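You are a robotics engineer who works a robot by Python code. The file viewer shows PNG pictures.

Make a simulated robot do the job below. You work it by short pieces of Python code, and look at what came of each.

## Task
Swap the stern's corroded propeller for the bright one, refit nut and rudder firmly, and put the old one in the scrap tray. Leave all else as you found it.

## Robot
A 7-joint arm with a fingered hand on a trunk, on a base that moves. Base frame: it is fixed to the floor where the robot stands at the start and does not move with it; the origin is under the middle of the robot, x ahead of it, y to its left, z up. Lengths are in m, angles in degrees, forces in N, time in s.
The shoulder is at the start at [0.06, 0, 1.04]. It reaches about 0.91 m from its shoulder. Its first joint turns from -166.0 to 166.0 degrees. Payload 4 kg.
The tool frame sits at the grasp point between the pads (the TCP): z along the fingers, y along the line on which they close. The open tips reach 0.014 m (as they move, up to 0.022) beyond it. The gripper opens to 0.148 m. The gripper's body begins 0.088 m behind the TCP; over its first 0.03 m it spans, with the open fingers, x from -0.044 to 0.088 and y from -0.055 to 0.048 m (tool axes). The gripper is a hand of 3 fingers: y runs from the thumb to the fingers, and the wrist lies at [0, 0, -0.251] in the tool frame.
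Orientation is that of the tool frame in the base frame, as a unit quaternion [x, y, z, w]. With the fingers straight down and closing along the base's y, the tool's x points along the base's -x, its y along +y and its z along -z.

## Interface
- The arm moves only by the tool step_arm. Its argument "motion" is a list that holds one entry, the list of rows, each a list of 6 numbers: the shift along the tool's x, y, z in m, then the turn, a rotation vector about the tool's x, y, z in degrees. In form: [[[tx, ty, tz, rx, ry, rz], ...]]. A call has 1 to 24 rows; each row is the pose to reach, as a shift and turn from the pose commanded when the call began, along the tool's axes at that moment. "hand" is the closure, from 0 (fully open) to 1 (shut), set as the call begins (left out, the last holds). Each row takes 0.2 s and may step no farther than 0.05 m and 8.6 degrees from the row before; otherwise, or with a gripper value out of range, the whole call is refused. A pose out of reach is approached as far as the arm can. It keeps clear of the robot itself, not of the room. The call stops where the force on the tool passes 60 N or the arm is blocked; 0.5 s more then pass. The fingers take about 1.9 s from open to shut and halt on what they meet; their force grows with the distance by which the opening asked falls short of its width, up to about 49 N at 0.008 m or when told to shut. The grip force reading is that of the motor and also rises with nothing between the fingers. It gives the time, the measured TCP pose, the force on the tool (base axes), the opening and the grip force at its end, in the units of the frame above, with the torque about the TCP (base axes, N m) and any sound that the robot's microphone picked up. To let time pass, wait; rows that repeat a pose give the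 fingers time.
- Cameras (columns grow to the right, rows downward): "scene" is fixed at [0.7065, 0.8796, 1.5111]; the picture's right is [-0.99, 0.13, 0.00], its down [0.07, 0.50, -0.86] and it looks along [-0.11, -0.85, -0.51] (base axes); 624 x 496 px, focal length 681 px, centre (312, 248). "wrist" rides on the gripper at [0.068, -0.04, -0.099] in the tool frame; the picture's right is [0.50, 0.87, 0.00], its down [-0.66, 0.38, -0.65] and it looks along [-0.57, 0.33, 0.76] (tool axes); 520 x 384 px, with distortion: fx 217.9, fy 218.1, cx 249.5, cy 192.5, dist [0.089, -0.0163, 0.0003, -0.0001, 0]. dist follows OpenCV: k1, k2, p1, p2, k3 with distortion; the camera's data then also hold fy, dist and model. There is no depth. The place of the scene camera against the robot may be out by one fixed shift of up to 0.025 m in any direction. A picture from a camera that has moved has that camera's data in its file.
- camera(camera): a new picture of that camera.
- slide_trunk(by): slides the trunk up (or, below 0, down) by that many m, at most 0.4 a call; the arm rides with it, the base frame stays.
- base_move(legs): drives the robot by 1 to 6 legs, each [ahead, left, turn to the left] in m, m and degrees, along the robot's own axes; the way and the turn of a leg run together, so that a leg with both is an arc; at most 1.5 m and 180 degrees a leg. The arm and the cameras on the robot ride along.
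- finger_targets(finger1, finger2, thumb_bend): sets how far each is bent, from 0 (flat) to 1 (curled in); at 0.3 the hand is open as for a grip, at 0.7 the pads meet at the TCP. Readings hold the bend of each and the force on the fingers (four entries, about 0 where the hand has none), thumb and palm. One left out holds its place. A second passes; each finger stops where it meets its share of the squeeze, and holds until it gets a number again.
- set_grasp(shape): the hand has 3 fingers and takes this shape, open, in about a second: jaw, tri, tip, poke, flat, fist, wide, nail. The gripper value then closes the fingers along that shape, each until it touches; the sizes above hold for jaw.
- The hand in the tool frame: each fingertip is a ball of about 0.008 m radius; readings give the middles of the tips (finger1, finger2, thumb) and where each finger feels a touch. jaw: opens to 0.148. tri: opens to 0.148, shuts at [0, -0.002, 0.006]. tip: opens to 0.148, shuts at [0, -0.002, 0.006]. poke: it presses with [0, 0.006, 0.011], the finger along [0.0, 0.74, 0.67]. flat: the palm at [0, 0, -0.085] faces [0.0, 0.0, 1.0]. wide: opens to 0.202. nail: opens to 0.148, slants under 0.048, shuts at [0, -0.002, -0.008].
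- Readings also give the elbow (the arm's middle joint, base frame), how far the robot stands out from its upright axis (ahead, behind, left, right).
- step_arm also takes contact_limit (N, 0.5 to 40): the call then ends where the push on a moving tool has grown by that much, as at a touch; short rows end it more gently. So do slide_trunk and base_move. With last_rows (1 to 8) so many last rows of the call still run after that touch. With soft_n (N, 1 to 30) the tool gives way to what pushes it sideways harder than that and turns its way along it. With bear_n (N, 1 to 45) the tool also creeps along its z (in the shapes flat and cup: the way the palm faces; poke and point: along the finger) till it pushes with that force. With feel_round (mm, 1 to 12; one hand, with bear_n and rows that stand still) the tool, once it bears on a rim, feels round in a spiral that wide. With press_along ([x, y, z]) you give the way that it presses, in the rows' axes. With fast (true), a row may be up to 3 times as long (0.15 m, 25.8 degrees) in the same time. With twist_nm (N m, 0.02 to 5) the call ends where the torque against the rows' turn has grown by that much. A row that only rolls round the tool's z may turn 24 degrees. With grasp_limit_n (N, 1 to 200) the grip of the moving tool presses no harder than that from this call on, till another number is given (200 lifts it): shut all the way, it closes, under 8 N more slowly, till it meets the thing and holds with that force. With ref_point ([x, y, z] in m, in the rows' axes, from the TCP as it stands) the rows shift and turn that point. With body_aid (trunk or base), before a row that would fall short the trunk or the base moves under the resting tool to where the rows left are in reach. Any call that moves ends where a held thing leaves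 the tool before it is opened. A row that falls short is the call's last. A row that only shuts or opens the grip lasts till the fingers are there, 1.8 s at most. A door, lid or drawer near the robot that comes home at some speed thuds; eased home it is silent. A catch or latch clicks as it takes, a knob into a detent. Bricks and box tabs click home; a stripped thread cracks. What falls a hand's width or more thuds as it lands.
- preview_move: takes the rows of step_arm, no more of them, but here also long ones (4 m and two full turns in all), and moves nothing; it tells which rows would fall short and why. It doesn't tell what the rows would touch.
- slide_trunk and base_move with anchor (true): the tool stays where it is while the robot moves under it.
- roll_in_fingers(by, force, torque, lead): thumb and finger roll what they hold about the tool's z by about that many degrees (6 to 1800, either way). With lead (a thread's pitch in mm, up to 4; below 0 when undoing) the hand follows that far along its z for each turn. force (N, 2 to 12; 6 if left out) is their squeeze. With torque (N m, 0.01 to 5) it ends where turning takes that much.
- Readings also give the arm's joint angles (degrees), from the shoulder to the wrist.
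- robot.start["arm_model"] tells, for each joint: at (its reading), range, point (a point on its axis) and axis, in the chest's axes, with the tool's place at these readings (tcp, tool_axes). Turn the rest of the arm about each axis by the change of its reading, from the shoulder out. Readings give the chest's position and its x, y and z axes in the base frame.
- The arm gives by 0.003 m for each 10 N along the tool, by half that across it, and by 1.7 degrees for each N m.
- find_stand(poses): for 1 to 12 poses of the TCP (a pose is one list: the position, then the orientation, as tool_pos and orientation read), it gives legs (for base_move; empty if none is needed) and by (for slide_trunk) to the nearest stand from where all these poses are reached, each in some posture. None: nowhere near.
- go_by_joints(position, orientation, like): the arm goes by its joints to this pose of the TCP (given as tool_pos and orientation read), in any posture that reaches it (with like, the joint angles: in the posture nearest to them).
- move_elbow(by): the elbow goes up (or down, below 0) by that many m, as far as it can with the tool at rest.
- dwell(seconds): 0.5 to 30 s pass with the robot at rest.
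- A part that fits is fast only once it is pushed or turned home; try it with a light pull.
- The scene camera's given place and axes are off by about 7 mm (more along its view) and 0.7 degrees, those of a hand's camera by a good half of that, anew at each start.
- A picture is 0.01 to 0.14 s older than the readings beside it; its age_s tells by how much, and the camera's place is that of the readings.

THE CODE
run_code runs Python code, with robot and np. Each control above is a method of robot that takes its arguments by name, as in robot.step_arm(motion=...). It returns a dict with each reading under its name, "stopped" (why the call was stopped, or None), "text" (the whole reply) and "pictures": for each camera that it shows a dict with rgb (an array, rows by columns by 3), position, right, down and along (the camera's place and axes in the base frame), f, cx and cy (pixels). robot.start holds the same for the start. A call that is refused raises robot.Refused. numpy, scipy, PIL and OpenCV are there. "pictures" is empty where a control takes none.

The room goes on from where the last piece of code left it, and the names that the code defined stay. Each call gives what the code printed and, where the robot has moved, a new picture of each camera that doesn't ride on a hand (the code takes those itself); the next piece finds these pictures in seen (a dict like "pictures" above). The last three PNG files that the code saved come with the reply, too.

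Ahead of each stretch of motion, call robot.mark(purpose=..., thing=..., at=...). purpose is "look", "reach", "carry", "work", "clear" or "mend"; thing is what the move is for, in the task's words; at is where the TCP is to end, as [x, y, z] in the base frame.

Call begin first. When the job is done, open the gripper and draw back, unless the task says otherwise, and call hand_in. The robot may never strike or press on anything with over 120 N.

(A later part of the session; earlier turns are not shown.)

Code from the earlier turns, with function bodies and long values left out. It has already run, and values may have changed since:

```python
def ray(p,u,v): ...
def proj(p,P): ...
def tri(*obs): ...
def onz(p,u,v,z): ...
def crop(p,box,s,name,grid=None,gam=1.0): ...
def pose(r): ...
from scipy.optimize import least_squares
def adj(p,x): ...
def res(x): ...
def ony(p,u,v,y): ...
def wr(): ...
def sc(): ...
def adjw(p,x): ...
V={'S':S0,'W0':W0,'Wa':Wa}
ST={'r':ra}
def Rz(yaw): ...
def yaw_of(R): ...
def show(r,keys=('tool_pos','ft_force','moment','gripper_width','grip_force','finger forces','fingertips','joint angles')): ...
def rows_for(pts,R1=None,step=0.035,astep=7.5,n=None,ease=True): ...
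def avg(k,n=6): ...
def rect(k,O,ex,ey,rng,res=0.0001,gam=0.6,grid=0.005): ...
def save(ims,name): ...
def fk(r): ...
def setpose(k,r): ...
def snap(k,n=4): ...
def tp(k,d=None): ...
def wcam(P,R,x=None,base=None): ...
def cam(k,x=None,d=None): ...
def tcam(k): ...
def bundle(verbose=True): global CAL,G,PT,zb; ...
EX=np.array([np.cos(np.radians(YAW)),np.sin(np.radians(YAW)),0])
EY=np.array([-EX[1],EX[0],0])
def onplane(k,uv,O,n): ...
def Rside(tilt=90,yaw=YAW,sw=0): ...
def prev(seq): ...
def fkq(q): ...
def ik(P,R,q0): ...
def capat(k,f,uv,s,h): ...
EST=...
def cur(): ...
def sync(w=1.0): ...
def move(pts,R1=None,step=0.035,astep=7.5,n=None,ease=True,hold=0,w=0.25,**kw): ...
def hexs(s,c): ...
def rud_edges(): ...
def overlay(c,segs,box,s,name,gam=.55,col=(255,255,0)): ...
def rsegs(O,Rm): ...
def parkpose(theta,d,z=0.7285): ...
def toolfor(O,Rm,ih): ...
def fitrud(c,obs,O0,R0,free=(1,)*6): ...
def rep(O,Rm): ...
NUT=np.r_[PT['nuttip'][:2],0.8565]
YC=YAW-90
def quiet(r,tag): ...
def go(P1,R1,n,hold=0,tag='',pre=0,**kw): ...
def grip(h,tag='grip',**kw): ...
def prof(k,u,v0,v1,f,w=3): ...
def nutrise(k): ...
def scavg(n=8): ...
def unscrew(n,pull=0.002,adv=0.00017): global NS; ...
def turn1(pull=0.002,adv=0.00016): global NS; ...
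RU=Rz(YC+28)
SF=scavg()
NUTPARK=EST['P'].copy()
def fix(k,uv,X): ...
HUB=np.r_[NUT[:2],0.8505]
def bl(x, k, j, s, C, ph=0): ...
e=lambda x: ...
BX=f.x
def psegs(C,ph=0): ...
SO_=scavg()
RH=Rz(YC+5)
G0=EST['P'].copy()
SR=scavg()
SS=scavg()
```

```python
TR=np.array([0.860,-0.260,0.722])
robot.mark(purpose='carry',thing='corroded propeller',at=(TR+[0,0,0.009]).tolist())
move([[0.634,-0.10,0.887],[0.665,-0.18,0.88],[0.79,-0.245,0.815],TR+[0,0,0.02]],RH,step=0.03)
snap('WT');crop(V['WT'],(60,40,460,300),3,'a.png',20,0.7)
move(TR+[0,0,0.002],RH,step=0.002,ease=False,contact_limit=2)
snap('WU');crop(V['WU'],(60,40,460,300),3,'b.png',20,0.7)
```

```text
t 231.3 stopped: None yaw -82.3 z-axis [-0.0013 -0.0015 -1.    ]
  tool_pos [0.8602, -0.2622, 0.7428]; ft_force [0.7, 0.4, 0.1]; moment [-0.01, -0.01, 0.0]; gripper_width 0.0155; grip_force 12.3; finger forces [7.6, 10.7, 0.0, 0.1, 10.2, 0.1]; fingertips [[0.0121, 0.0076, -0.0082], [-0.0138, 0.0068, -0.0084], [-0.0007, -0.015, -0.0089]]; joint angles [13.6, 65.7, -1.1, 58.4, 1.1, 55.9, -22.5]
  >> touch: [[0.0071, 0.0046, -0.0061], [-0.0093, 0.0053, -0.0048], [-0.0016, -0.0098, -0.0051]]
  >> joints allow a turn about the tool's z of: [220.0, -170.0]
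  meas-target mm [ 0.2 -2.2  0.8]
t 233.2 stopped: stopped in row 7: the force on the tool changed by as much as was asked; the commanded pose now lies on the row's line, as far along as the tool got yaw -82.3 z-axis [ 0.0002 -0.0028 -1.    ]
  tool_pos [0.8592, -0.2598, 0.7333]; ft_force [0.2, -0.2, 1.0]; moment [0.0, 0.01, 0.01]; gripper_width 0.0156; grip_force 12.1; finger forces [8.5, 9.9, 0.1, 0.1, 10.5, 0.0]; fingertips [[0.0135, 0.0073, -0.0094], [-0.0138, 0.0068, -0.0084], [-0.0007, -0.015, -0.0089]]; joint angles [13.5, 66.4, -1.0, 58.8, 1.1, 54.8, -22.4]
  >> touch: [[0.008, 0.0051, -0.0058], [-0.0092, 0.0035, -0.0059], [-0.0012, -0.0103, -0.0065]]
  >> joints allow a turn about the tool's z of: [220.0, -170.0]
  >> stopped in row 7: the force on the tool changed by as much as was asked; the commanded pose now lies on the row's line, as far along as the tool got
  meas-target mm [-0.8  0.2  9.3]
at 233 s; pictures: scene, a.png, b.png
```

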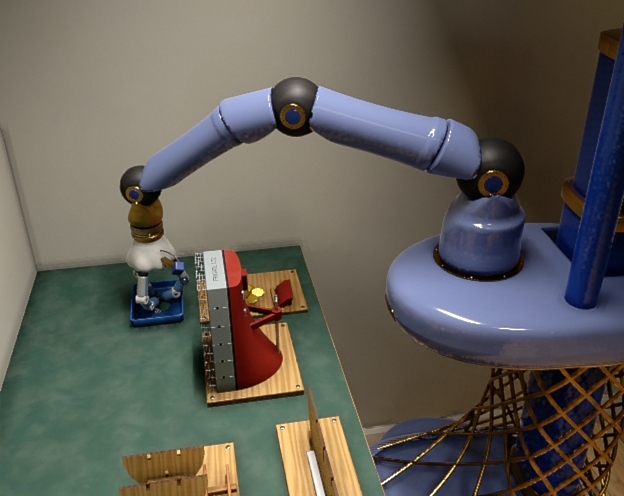

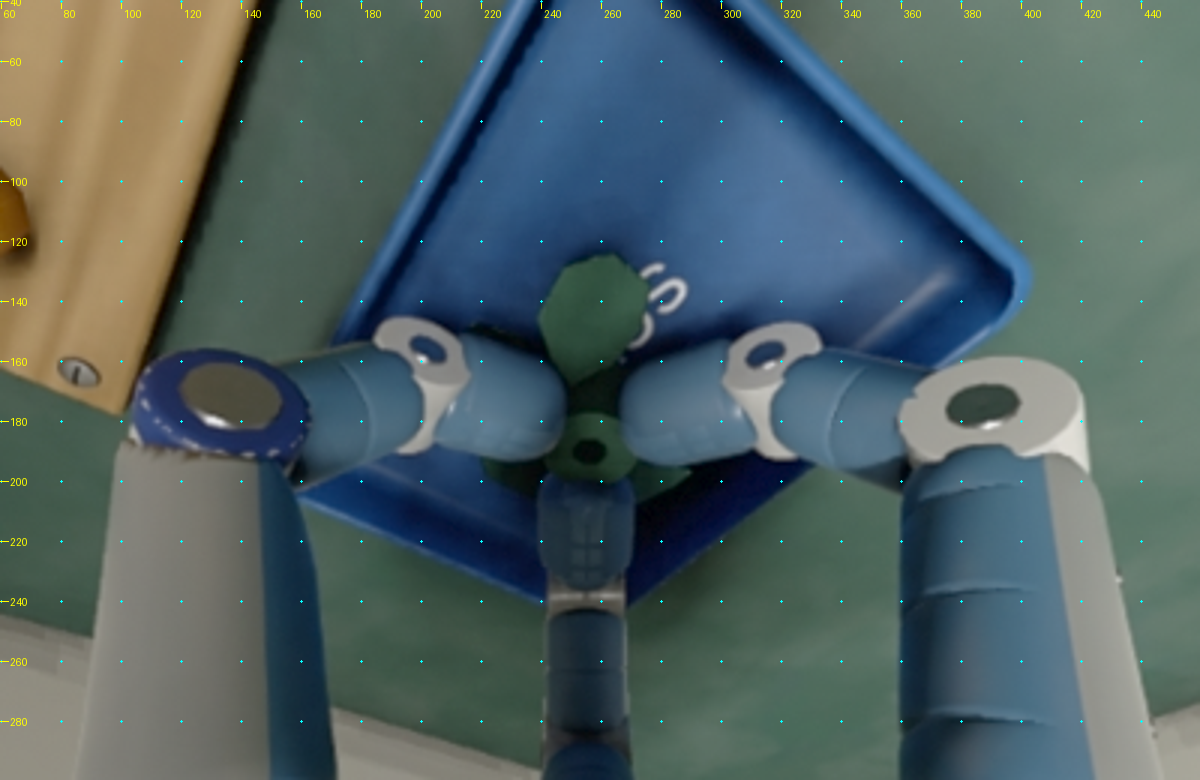

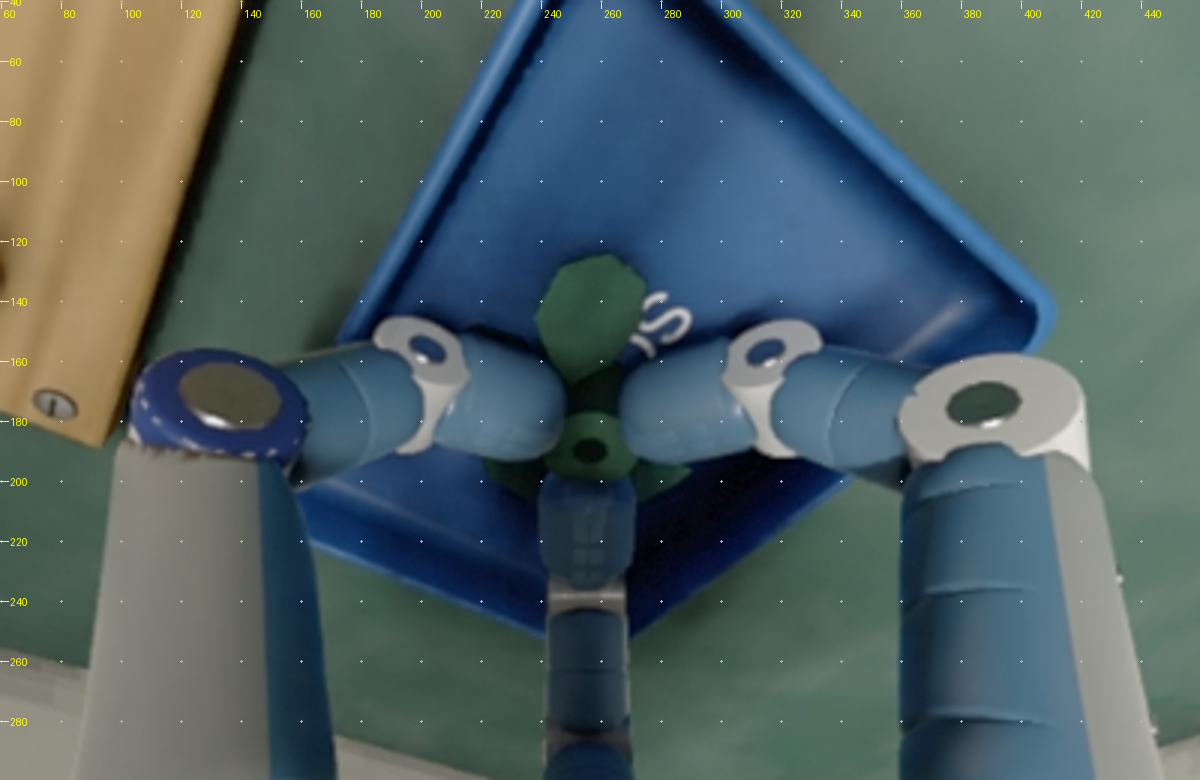

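```python
NEW=PT['newhole'].copy();NEW[2]=0.746
obn=[('WJ',4,3,-1,(252.5,80.3)),('WJ',4,3,1,(266,79)),('WJ',4,2,1,(274.8,64)),('WJ',4,2,-1,(242,65)),('WH',4,3,-1,(256,99.5)),('WH',4,3,1,(274,98.7)),('WH',4,2,1,(287,80.5)),('WH',4,2,-1,(242.5,82))]
f=least_squares(lambda x:np.concatenate([proj(cam(v),bl(BX,k,j,s,NEW,x[0]))[0]-uv for v,k,j,s,uv in obn]),[-15.]);print(f.x,f.fun.round(1));PHN=f.x[0]
aN=5+PHN;aN=(aN+12)%24-12;print(aN)
overlay(cam('WJ'),psegs(NEW,PHN),(190,0,330,100),7,'c.png',.9)
P=EST['P'].copy()
robot.mark(purpose='clear',thing='corroded propeller',at=(P+[-0.01,0,0.05]).tolist())
go(P+[0,0,0.002],RH,1,pre=1,tag='open',hand=0.82)
move(P+[-0.004,0,0.04],RH,step=0.025)
snap('WV');crop(V['WV'],(60,40,460,300),3,'a.png',20,0.7)
RW=Rz(YC+aN)
robot.mark(purpose='reach',thing='bright propeller',at=(NEW+[0,0,-0.009]).tolist())
move([[0.79,-0.258,0.805],[0.71,-0.26,0.795],NEW+[0,0,0.018]],RW,step=0.03)
snap('WW');overlay(cam('WW'),psegs(NEW,PHN),(190,90,330,210),8,'b.png',.8)
```

```text
[-16.49949333] [-0.3 -2.7 -0.8  0.8  1.6  3.4  0.9 -2.5  0.9 -3.6  0.2  0.6  2.9  3.7  2.2 -5.3]
-11.499493329579028
open t 234.7 yaw 5.0 pos [0.8584, -0.2606, 0.7353] F [0.5, 0.4, -0.5] M [-0.01, -0.01, -0.04] w 0.0268 ff [0.1, 0.0, 0.0] c [ 0.  -0.3 -8.5] []
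t 235.5 stopped: None yaw -82.3 z-axis [ 0.003  -0.0026 -1.    ]
  tool_pos [0.8548, -0.2608, 0.7735]; ft_force [0.9, 0.3, 0.8]; moment [-0.02, 0.01, 0.01]; gripper_width 0.0268; grip_force 0.1; finger forces [0.1, 0.0, 0.1, 0.0, 0.0, 0.1]; fingertips [[0.0179, 0.0103, -0.0086], [-0.0178, 0.0098, -0.0079], [0.0, -0.0209, -0.0089]]; joint angles [13.6, 61.1, -1.0, 61.8, 1.1, 56.9, -22.5]
  >> joints allow a turn about the tool's z of: [220.0, -170.0]
  meas-target mm [-0.4 -1.   0.2]
t 237.7 stopped: None yaw -98.6 z-axis [ 0.003   0.0026 -1.    ]
  tool_pos [0.6806, -0.2623, 0.7638]; ft_force [-0.3, 0.4, 0.0]; moment [-0.02, -0.03, -0.02]; gripper_width 0.0268; grip_force 0.1; finger forces [0.0, 0.0, 0.0, 0.0, 0.0, 0.0]; fingertips [[0.0179, 0.0103, -0.0086], [-0.0178, 0.0098, -0.0079], [0.0, -0.0209, -0.0089]]; joint angles [17.0, 39.7, -3.9, 110.0, 5.3, 30.4, -16.2]
  >> joints allow a turn about the tool's z of: [230.0, -210.0]
  meas-target mm [-1.5 -2.6 -0.2]
at 238 s; pictures: scene, c.png, a.png, b.png
```

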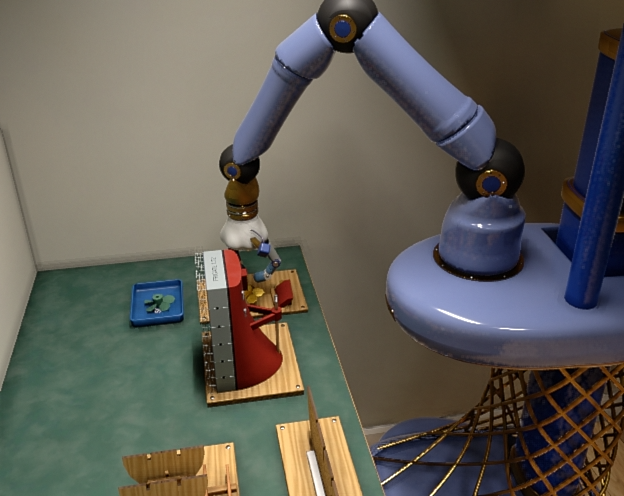

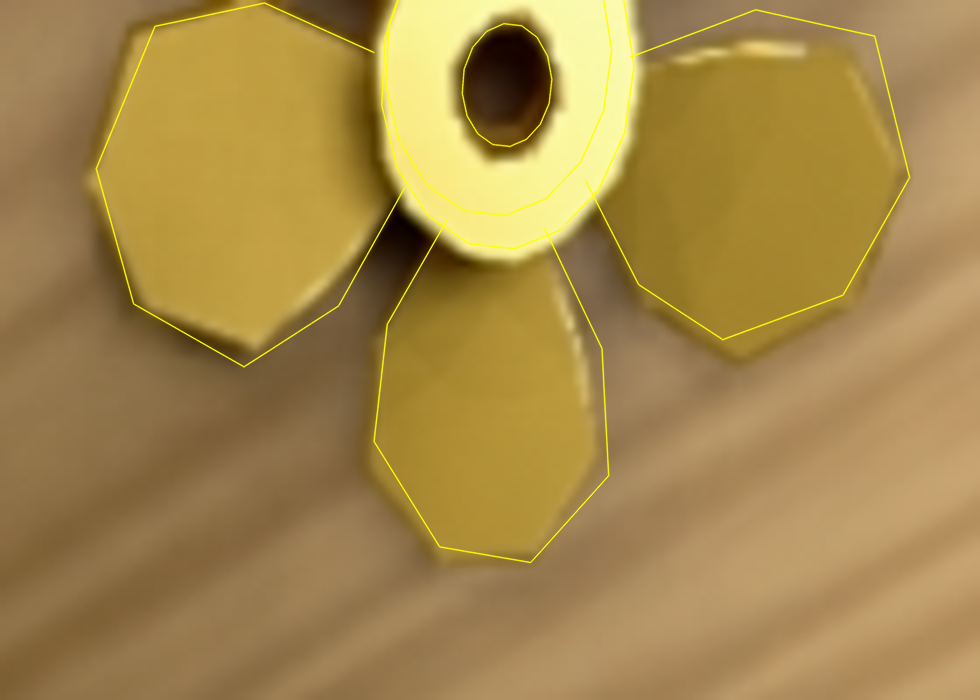

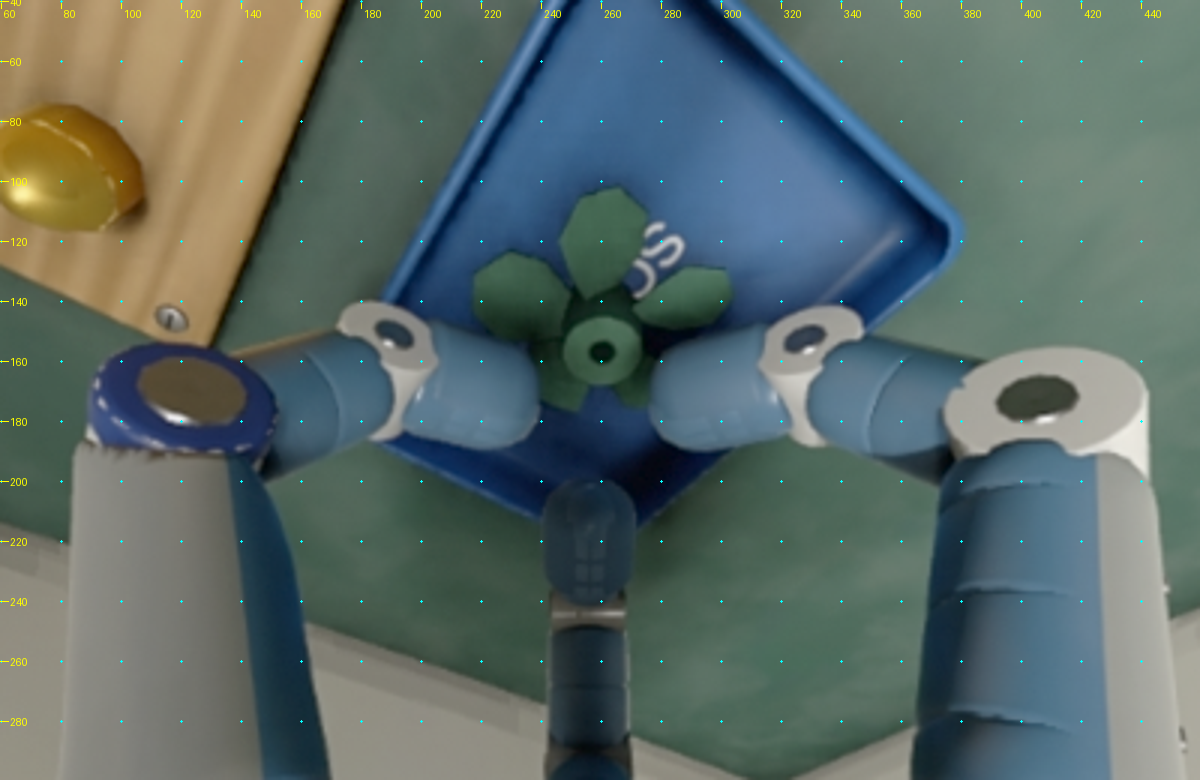

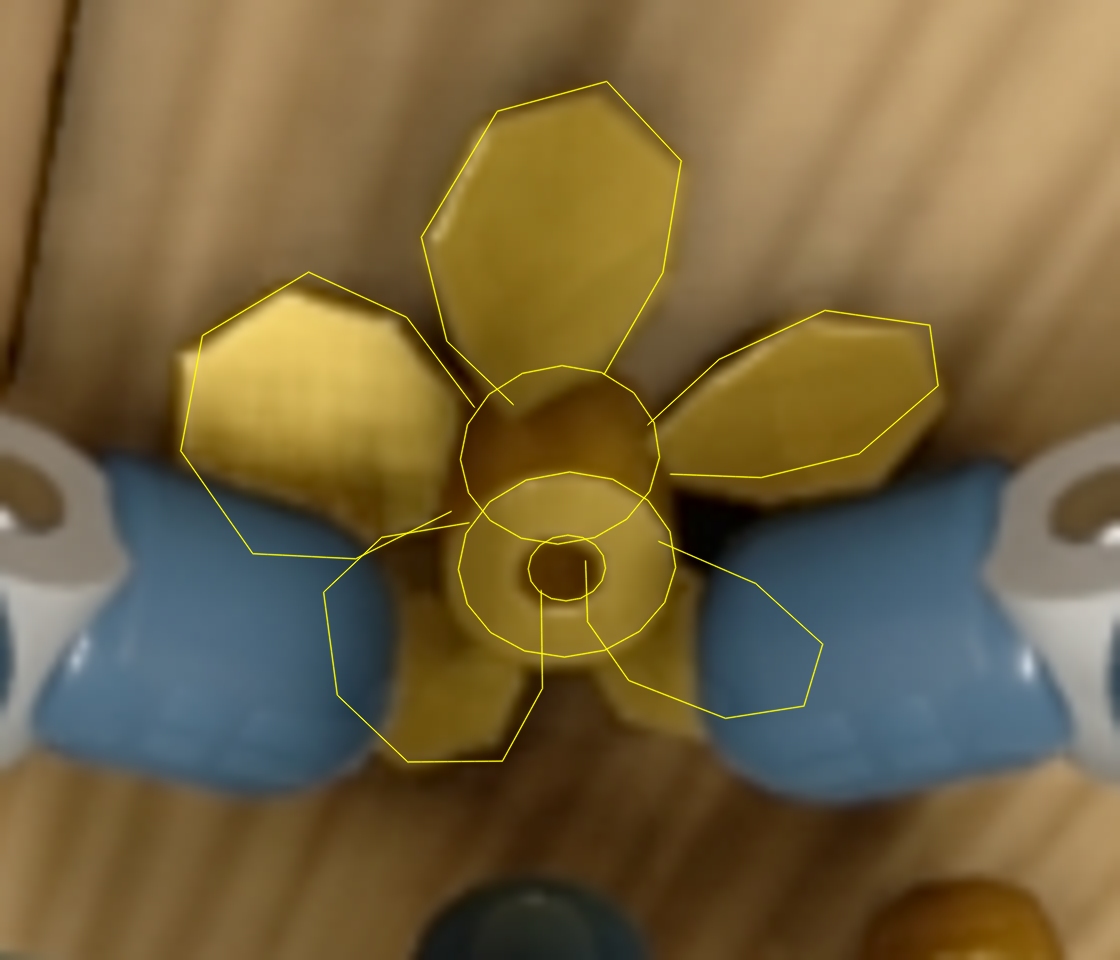

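```python
print(onz(cam('WW'),259.5,160.8,0.746),NEW,EST['P'])
NEW[:2]=(NEW[:2]+onz(cam('WW'),259.5,160.8,0.746)[:2])/2
move(NEW+[0,0,-0.002],RW,step=0.01,w=0.15)
snap('WX');hx=onz(tcam('WX'),256.5,189.5,-0.009);print('axis px at this height',proj(tcam('WX'),[0,-0.0003,tp('WX')[0][2]-0.746]))
crop(V['WX'],(200,120,320,230),9,'a.png',10,0.7)
```

```text
[ 0.6817 -0.2601  0.746 ] [ 0.68205145 -0.25965868  0.746     ] [ 0.68168859 -0.26031901  0.76395   ]
t 238.7 stopped: None yaw -98.6 z-axis [ 0.0017  0.0041 -1.    ]
  tool_pos [0.6822, -0.2614, 0.7432]; ft_force [-0.2, -0.1, -0.3]; moment [0.0, 0.02, 0.0]; gripper_width 0.0268; grip_force 0.1; finger forces [0.0, 0.0, 0.1, 0.0, 0.1, 0.0]; fingertips [[0.0179, 0.0103, -0.0086], [-0.0178, 0.0098, -0.0079], [0.0, -0.0209, -0.0089]]; joint angles [17.1, 42.7, -3.5, 109.3, 5.6, 28.1, -16.2]
  >> joints allow a turn about the tool's z of: [230.0, -210.0]
  meas-target mm [ 0.3 -1.5 -0.8]
axis px at this height [[256.82597608 183.37580429]]
at 239 s; pictures: scene, a.png
```

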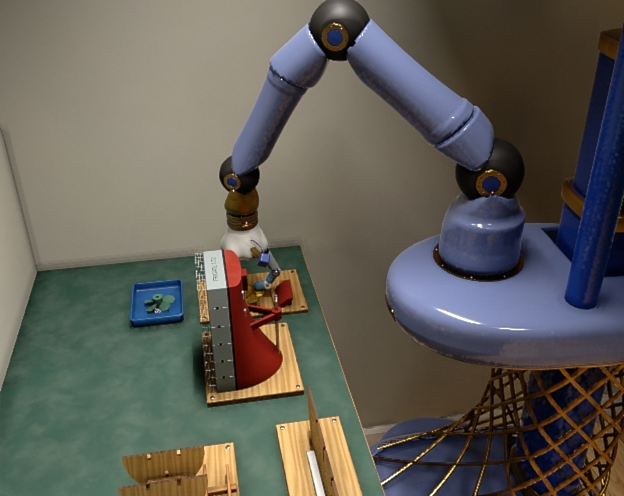

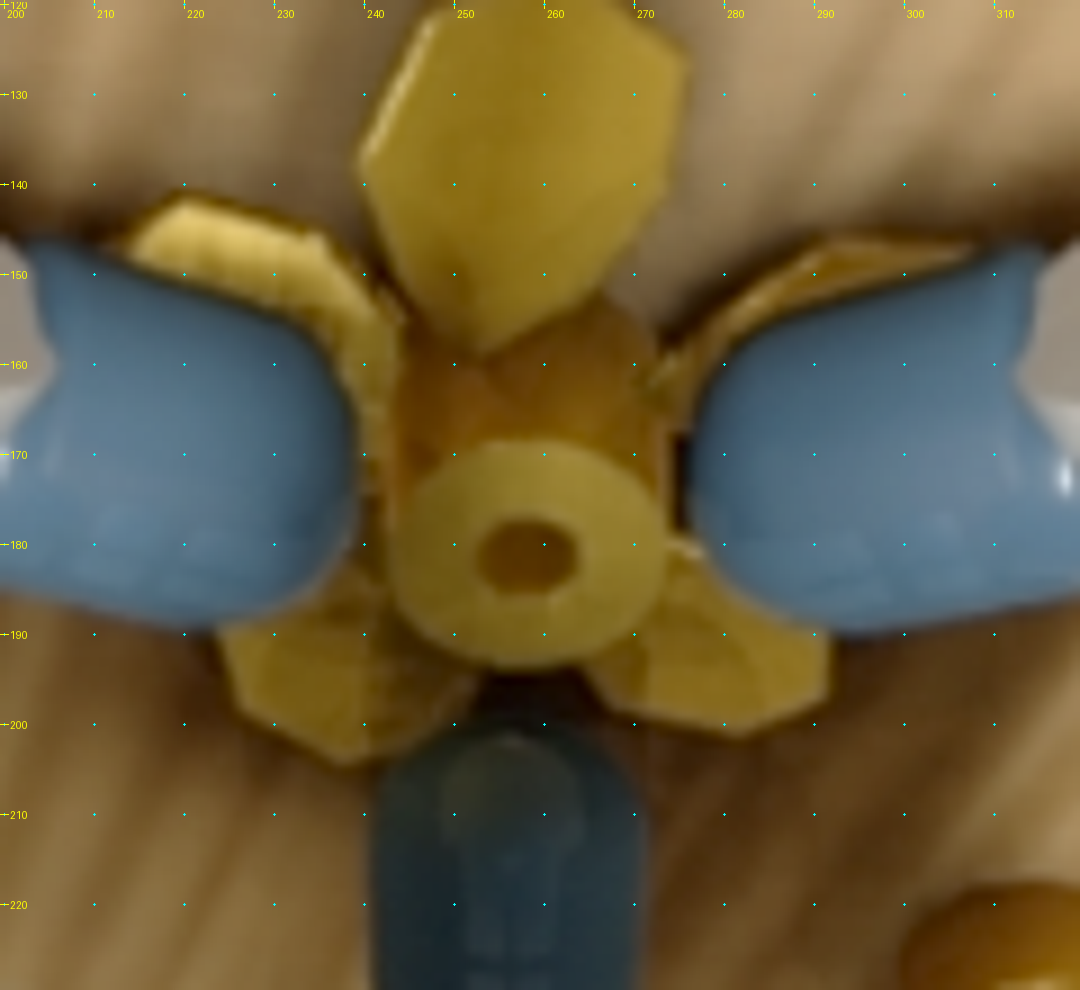

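```python
EST['P']=EST['P']+[0,-0.0011,0]
move([NEW+[0,0,-0.004],NEW+[0,0,-0.013]],RW,step=0.0015,ease=False,contact_limit=2.5,w=0)
snap('WY');print(V['WY']['P'])
grip(0.92,grasp_limit_n=12);print(ST['r']['fingertips'],ST['r'].get('touch'))
snap('WZ');save([np.array(crop(V[k],(215,110,300,220),7,'a.png',10,0.7)) for k in('WQ','WZ')],'a.png');print(V['WZ']['P'])
```

```text
t 240.8 stopped: stopped in row 8: the force on the tool changed by as much as was asked; the commanded pose now lies on the row's line, as far along as the tool got yaw -98.6 z-axis [ 0.0017  0.0041 -1.    ]
  tool_pos [0.6815, -0.2597, 0.7381]; ft_force [-0.4, -0.6, 2.1]; moment [0.02, -0.03, -0.02]; gripper_width 0.026; grip_force 0.0; finger forces [1.5, 0.5, 0.1, 0.0, 0.0, 0.1]; fingertips [[0.018, 0.0106, -0.0083], [-0.0178, 0.0098, -0.0079], [-0.0002, -0.0208, -0.0076]]; joint angles [16.9, 43.4, -3.4, 109.3, 5.7, 27.4, -16.0]
  >> touch: [[0.0156, 0.0038, -0.0016], [-0.0153, 0.006, -0.0013], -]
  >> joints allow a turn about the tool's z of: [230.0, -210.0]
  >> stopped in row 8: the force on the tool changed by as much as was asked; the commanded pose now lies on the row's line, as far along as the tool got
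  meas-target mm [-0.4  0.2  5.1]
[ 0.68180742 -0.25918267  0.73752141]
grip t 241.7 yaw -11.3 pos [0.6833, -0.2597, 0.7371] F [-0.24, -0.07, 1.46] M [-0.03, 0.0, 0.02] w 0.0175 ff [7.0, 7.8, 7.7] c [-0.2  0.  -9.5] []
[[0.0125, 0.0068, -0.0099], [-0.0129, 0.0084, -0.0095], [-0.0002, -0.0151, -0.009]] [[0.0081, 0.0055, -0.0066], [-0.0085, 0.0049, -0.007], [-0.0015, -0.0104, -0.0068]]
[ 0.68299734 -0.25904684  0.73674351]
at 242 s; pictures: scene, a.png
```

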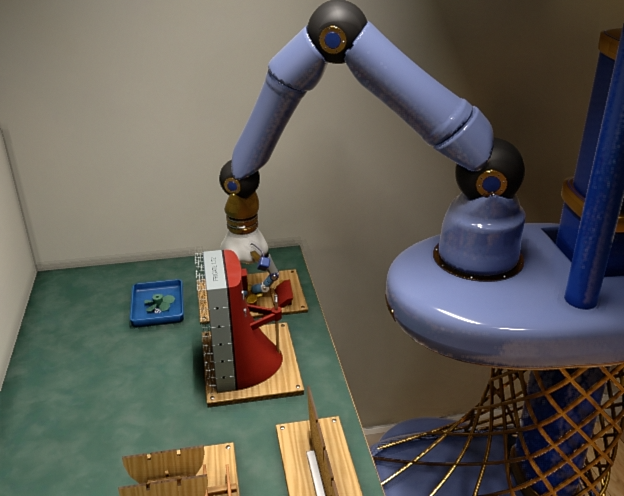

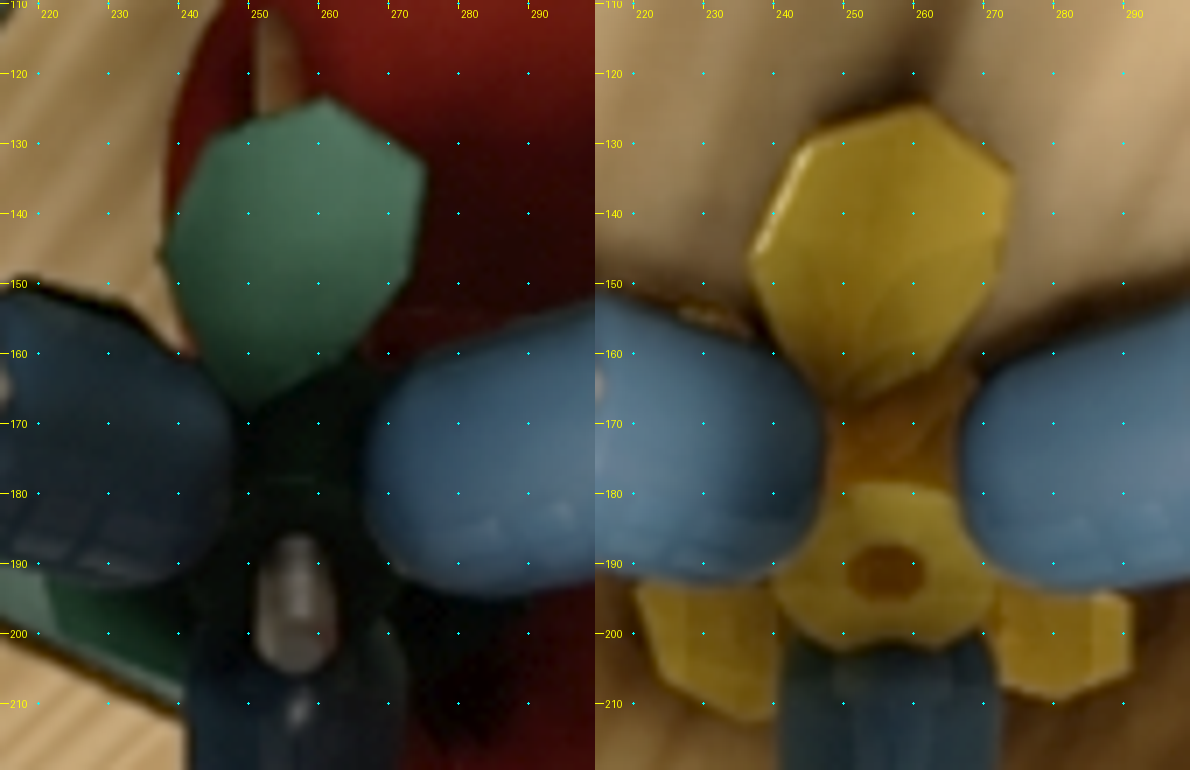

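```python
EST['P']=tp('WZ')[0].copy();P=EST['P'].copy()
robot.mark(purpose='carry',thing='bright propeller',at=[NUT[0],NUT[1],0.8413])
move(P+[0,0,0.02],RW,step=0.008)
snap('Xa')
T=np.array(ST['r']['fingertips']);assert ST['r']['gripper_width']>0.013 and ST['r']['grip_force']>4
move([[0.668,-0.235,0.82],[0.638,-0.16,0.88],[0.634,-0.085,0.89],[NUT[0],NUT[1],0.8775]],RH,step=0.024,hold=1)
snap('Xb');save([np.array(crop(V[k],(190,90,330,240),4.5,'a.png',10,0.6)) for k in('WS','Xb')],'a.png');print(V['Xb']['P'],V['WS']['P'])
SX=scavg();save([np.array(crop(s,(245,265,305,335),10,'b.png',10,0.7)) for s in(SS,SX)],'b.png')
```

```text
t 242.8 stopped: None yaw -98.92 z-axis [-0.003  -0.0026 -1.    ]
  tool_pos [0.6821, -0.2594, 0.7579]; ft_force [-0.6, -0.3, -0.9]; moment [0.01, 0.0, -0.02]; gripper_width 0.017; grip_force 12.0; finger forces [7.1, 7.9, 0.1, 0.0, 7.8, 0.0]; fingertips [[0.0133, 0.0072, -0.0084], [-0.0141, 0.0086, -0.0091], [-0.0002, -0.0151, -0.009]]; joint angles [16.0, 40.6, -4.3, 109.5, 5.2, 30.1, -15.1]
  >> touch: [[0.0073, 0.0045, -0.0064], [-0.0093, 0.0047, -0.0064], [-0.0009, -0.0096, -0.0067]]
  >> joints allow a turn about the tool's z of: [230.0, -210.0]
  meas-target mm [-0.9 -0.4  1.2]
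t 246.3 stopped: None yaw -82.46 z-axis [-0.0028 -0.0002 -1.    ]
  tool_pos [0.6378, -0.0573, 0.8781]; ft_force [0.6, 0.2, -1.9]; moment [0.01, 0.03, -0.01]; gripper_width 0.0169; grip_force 12.0; finger forces [7.1, 8.5, 0.0, 0.0, 7.8, 0.0]; fingertips [[0.0136, 0.0064, -0.0097], [-0.0141, 0.0065, -0.0083], [-0.0002, -0.0151, -0.009]]; joint angles [-6.0, 17.3, 2.9, 121.9, -1.4, 40.9, 2.2]
  >> touch: [[0.0078, 0.0048, -0.0061], [-0.0088, 0.0038, -0.0064], [-0.0005, -0.0098, -0.0078]]
  >> joints allow a turn about the tool's z of: [230.0, -230.0]
  meas-target mm [-0.4  0.8  0.6]
[ 0.63783087 -0.05715161  0.87789466] [ 0.6379322  -0.057585    0.87734194]
at 246 s; pictures: scene, a.png, b.png
```

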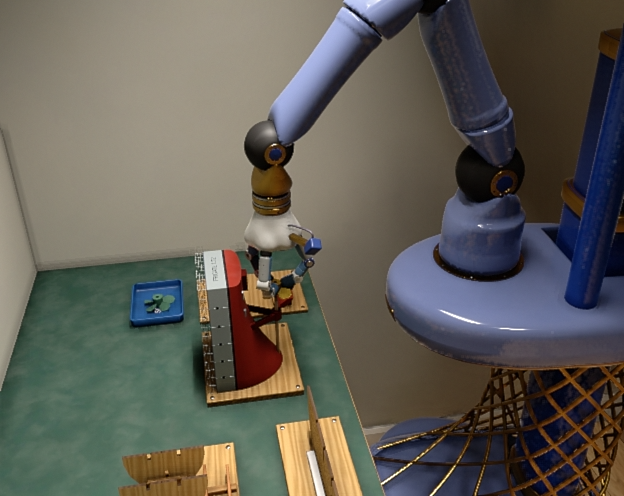

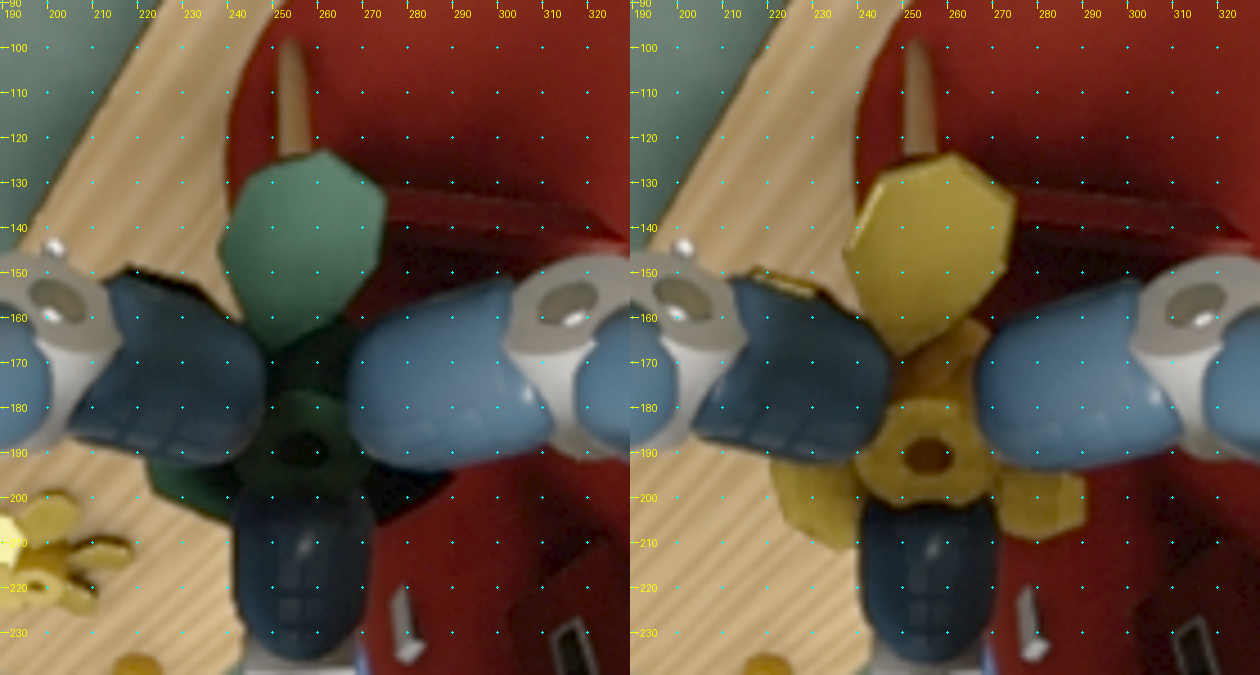

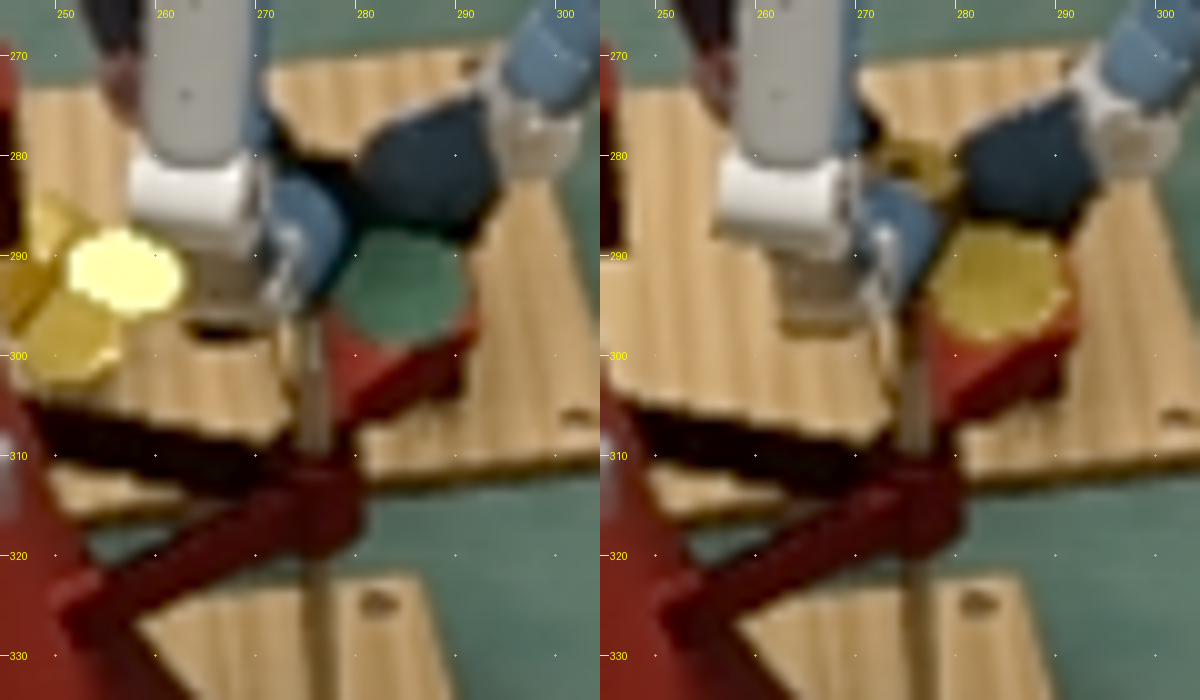

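```python
P=EST['P'].copy();print(P)
robot.mark(purpose='carry',thing='bright propeller',at=[NUT[0],NUT[1],0.8413])
move([P[0],P[1],0.857],RH,step=0.0015,ease=False,contact_limit=3,w=0)
snap('Xc');crop(V['Xc'],(190,90,330,240),6,'a.png',10,0.6);print(V['Xc']['P'])
```

```text
[ 0.63811682 -0.05789781  0.87765   ]
t 249.6 stopped: None yaw -82.46 z-axis [-0.0015  0.0013 -1.    ]
  tool_pos [0.6393, -0.0582, 0.857]; ft_force [0.3, 0.2, -1.3]; moment [0.01, -0.01, 0.0]; gripper_width 0.0174; grip_force 12.3; finger forces [7.0, 8.3, 0.0, 0.1, 8.5, 0.0]; fingertips [[0.0132, 0.006, -0.0095], [-0.0135, 0.0073, -0.0088], [-0.0002, -0.0151, -0.009]]; joint angles [-6.0, 20.0, 2.8, 122.8, -1.6, 37.4, 2.3]
  >> touch: [[0.0082, 0.0028, -0.0068], [-0.0091, 0.0042, -0.0059], [-0.0014, -0.0099, -0.0064]]
  >> joints allow a turn about the tool's z of: [230.0, -230.0]
  meas-target mm [ 1.2 -0.3  0. ]
[ 0.63942174 -0.05816225  0.85743246]
at 250 s; pictures: scene, a.png
```

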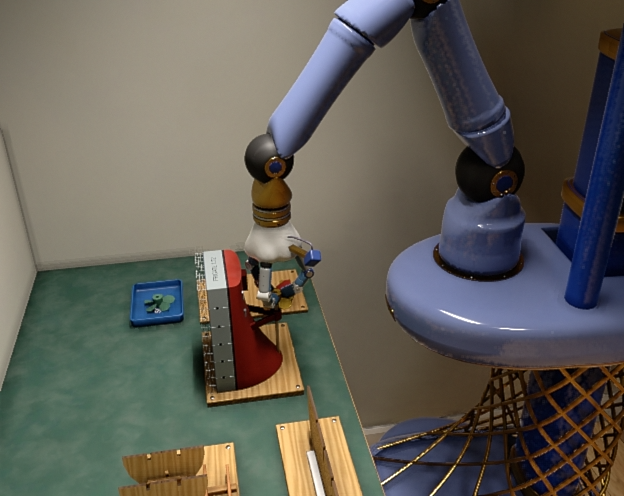

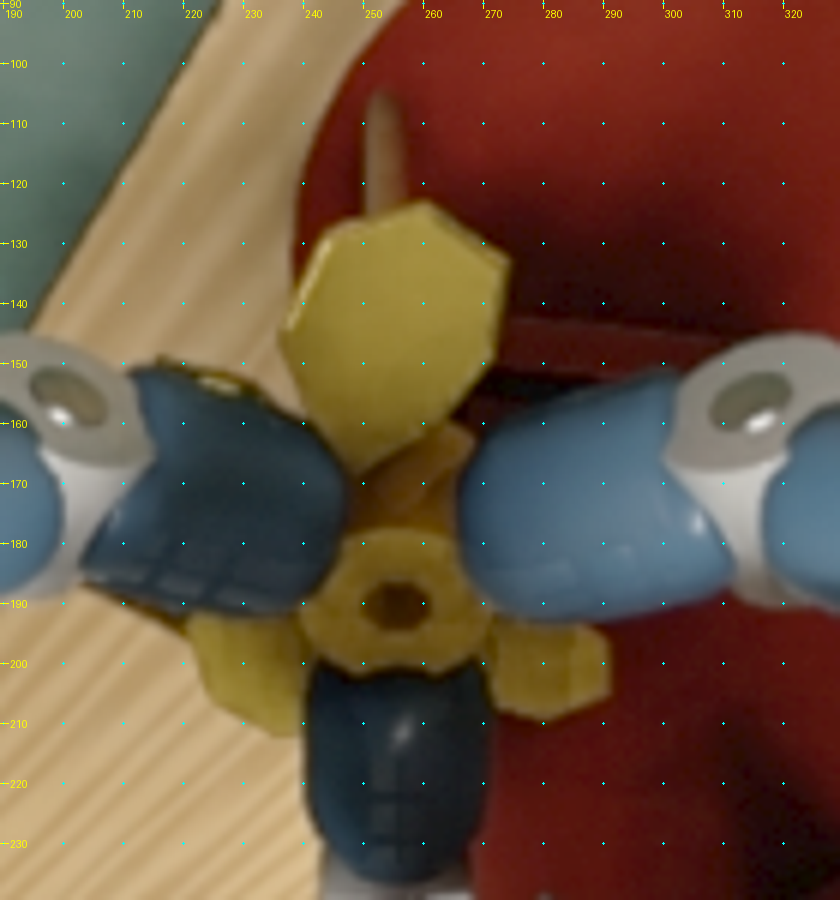

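```python
move([P[0],P[1],0.835],RH,step=0.0025,ease=False,contact_limit=4,w=0)
snap('Xd');save([np.array(crop(V[k],(215,105,300,220),7,'a.png',10,0.7)) for k in('WQ','Xd')],'a.png');print(V['Xd']['P'],V['WQ']['P'])
```

```text
t 251.8 stopped: stopped in row 9: the force on the tool changed by as much as was asked; the commanded pose now lies on the row's line, as far along as the tool got yaw -82.46 z-axis [-0.0043  0.0011 -1.    ]
  tool_pos [0.6389, -0.0574, 0.84]; ft_force [0.9, 0.1, -1.5]; moment [0.0, 0.02, 0.0]; gripper_width 0.0176; grip_force 12.2; finger forces [6.8, 9.1, 0.0, 0.0, 8.7, 0.0]; fingertips [[0.0132, 0.0065, -0.0102], [-0.0138, 0.007, -0.0106], [-0.0002, -0.0151, -0.009]]; joint angles [-6.1, 22.2, 2.7, 123.3, -1.8, 34.7, 2.4]
  >> touch: [[0.007, 0.0046, -0.0058], [-0.0096, 0.0041, -0.0059], [-0.0016, -0.0113, -0.0074]]
  >> joints allow a turn about the tool's z of: [230.0, -230.0]
  >> stopped in row 9: the force on the tool changed by as much as was asked; the commanded pose now lies on the row's line, as far along as the tool got
  meas-target mm [0.8 0.5 5. ]
[ 0.63939824 -0.05662406  0.8394232 ] [ 0.63861113 -0.05767525  0.84137553]
at 252 s; pictures: scene, a.png
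```

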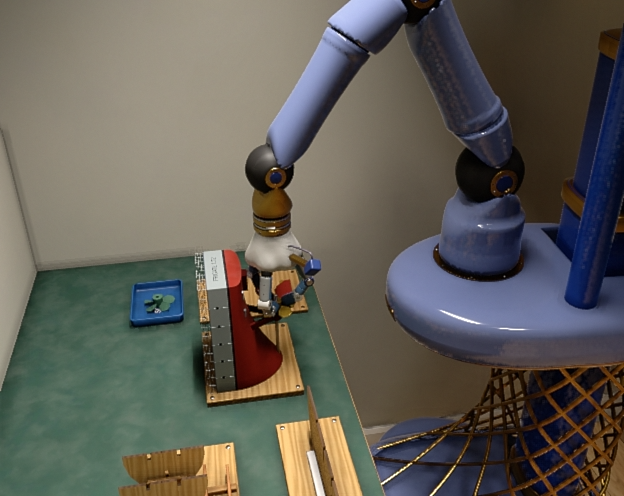

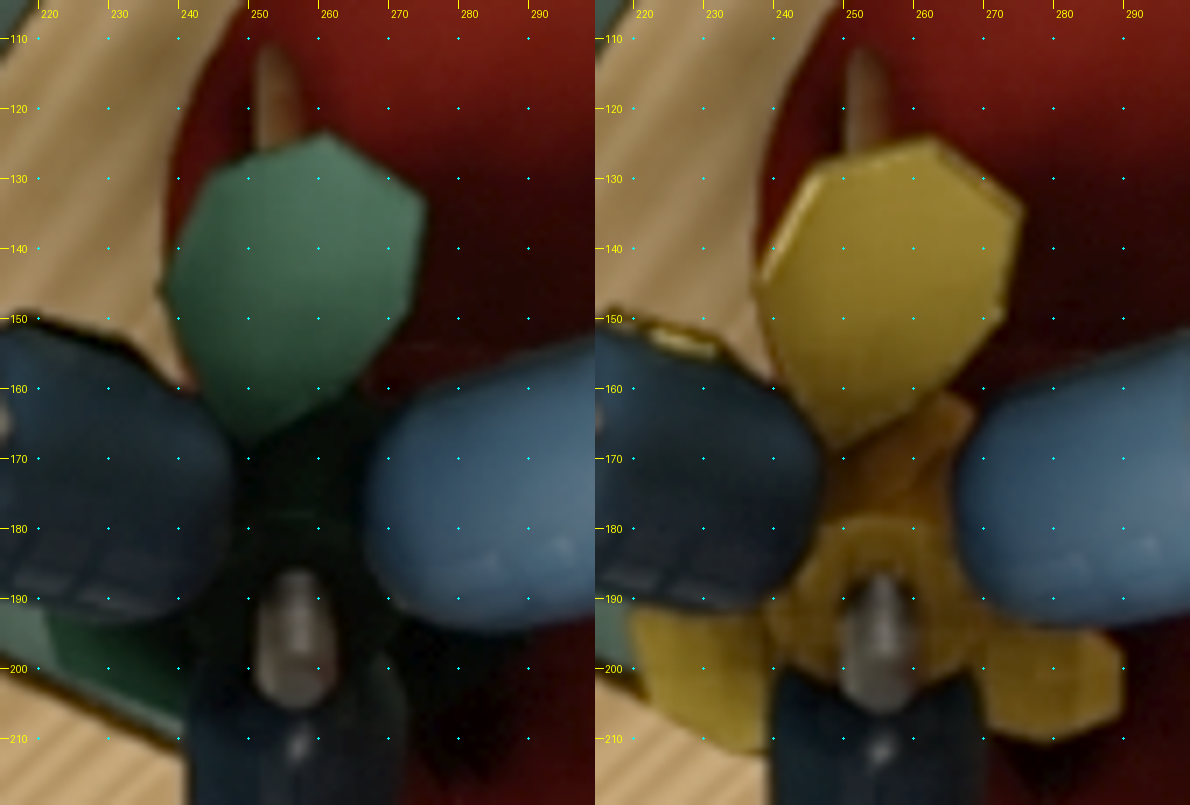

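```python
P=EST['P'].copy()
robot.mark(purpose='clear',thing='bright propeller',at=(P+[0,0,0.04]).tolist())
go(P+[-0.0005,-0.0005,0.003],RH,1,pre=1,tag='open',hand=0.8)
move([NUT[0],NUT[1],0.875],RH,step=0.02)
snap('Xe');save([np.array(crop(V[k],(200,90,320,200),5,'a.png',10,0.7)) for k in('WO','Xe')],'a.png')
NN=onz(cam('WI'),*[256,189.5],0.752);print(NN,NUTPARK)
robot.mark(purpose='reach',thing='nut',at=(NUTPARK+[0,0,0.0005]).tolist())
move([[0.634,-0.10,0.888],[0.66,-0.19,0.875],NUTPARK+[-0.002,0.002,0.055]],RU,step=0.034)
quiet(robot.set_grasp(shape='tip'),'tip')
move(NUTPARK+[0,0,0.024],RU,n=7,hand=0.78)
snap('Xf');crop(V['Xf'],(200,110,320,220),8,'b.png',10,0.7)
SY=scavg();save([np.array(crop(s,(250,280,305,330),11,'c.png',10,0.7)) for s in(SF,SY)],'c.png')
```

```text
open t 253.5 yaw 5.3 pos [0.639, -0.0569, 0.842] F [-0.8, -0.3, -0.1] M [-0.01, 0.0, 0.04] w 0.0302 ff [0.0, 0.0, 0.0] c [ 0.2  0.  -7.8] []
t 254.5 stopped: None yaw -81.97 z-axis [-0.0028 -0.0002 -1.    ]
  tool_pos [0.6368, -0.0597, 0.8753]; ft_force [-0.6, -0.3, 0.0]; moment [0.0, 0.0, -0.01]; gripper_width 0.0297; grip_force 0.1; finger forces [0.1, 0.1, 0.0, 0.0, 0.1, 0.0]; fingertips [[0.0199, 0.0117, -0.0087], [-0.0199, 0.0108, -0.0077], [0.0005, -0.0226, -0.0078]]; joint angles [-5.7, 17.5, 3.0, 122.2, -1.5, 40.4, 1.5]
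  >> joints allow a turn about the tool's z of: [230.0, -230.0]
  meas-target mm [-1.4 -1.6  0.3]
[ 0.7481 -0.3011  0.752 ] [ 0.7484 -0.3001  0.742 ]
t 257.4 stopped: None yaw -59.08 z-axis [ 0.0045 -0.0002 -1.    ]
  tool_pos [0.7466, -0.2951, 0.7971]; ft_force [-0.1, -0.3, -0.3]; moment [0.02, 0.04, 0.01]; gripper_width 0.0297; grip_force 0.1; finger forces [0.0, 0.0, 0.0, 0.1, 0.0, 0.0]; fingertips [[0.0199, 0.0117, -0.0087], [-0.0199, 0.0108, -0.0077], [0.0005, -0.0226, -0.0078]]; joint angles [22.4, 44.0, 2.2, 92.1, -2.2, 43.7, -50.2]
  >> joints allow a turn about the tool's z of: [260.0, -160.0]
  meas-target mm [0.2 3.  0.1]
tip t 258.3 yaw 28.0 pos [0.7465, -0.295, 0.7973] F [0.5, -1.0, 0.1] M [0.0, -0.01, -0.01] w 0.1427 ff [0.0, 0.1, 0.0] c [0.1 0.5 6.4] []
t 260.1 stopped: None yaw -59.23 z-axis [ 0.0062 -0.0012 -1.    ]
  tool_pos [0.7489, -0.3006, 0.7665]; ft_force [0.0, 0.4, -0.4]; moment [-0.03, 0.03, 0.01]; gripper_width 0.0467; grip_force 0.0; finger forces [0.0, 0.0, 0.1, 0.1, 0.0, 0.0]; fingertips [[0.0231, 0.0125, 0.0055], [-0.0232, 0.014, 0.0066], [0.0, -0.0365, 0.0052]]; joint angles [22.9, 47.9, 2.1, 91.1, -2.4, 40.7, -50.6]
  >> joints allow a turn about the tool's z of: [270.0, -160.0]
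  meas-target mm [ 0.5 -0.5  0.5]
at 260 s; pictures: scene, a.png, b.png, c.png
```

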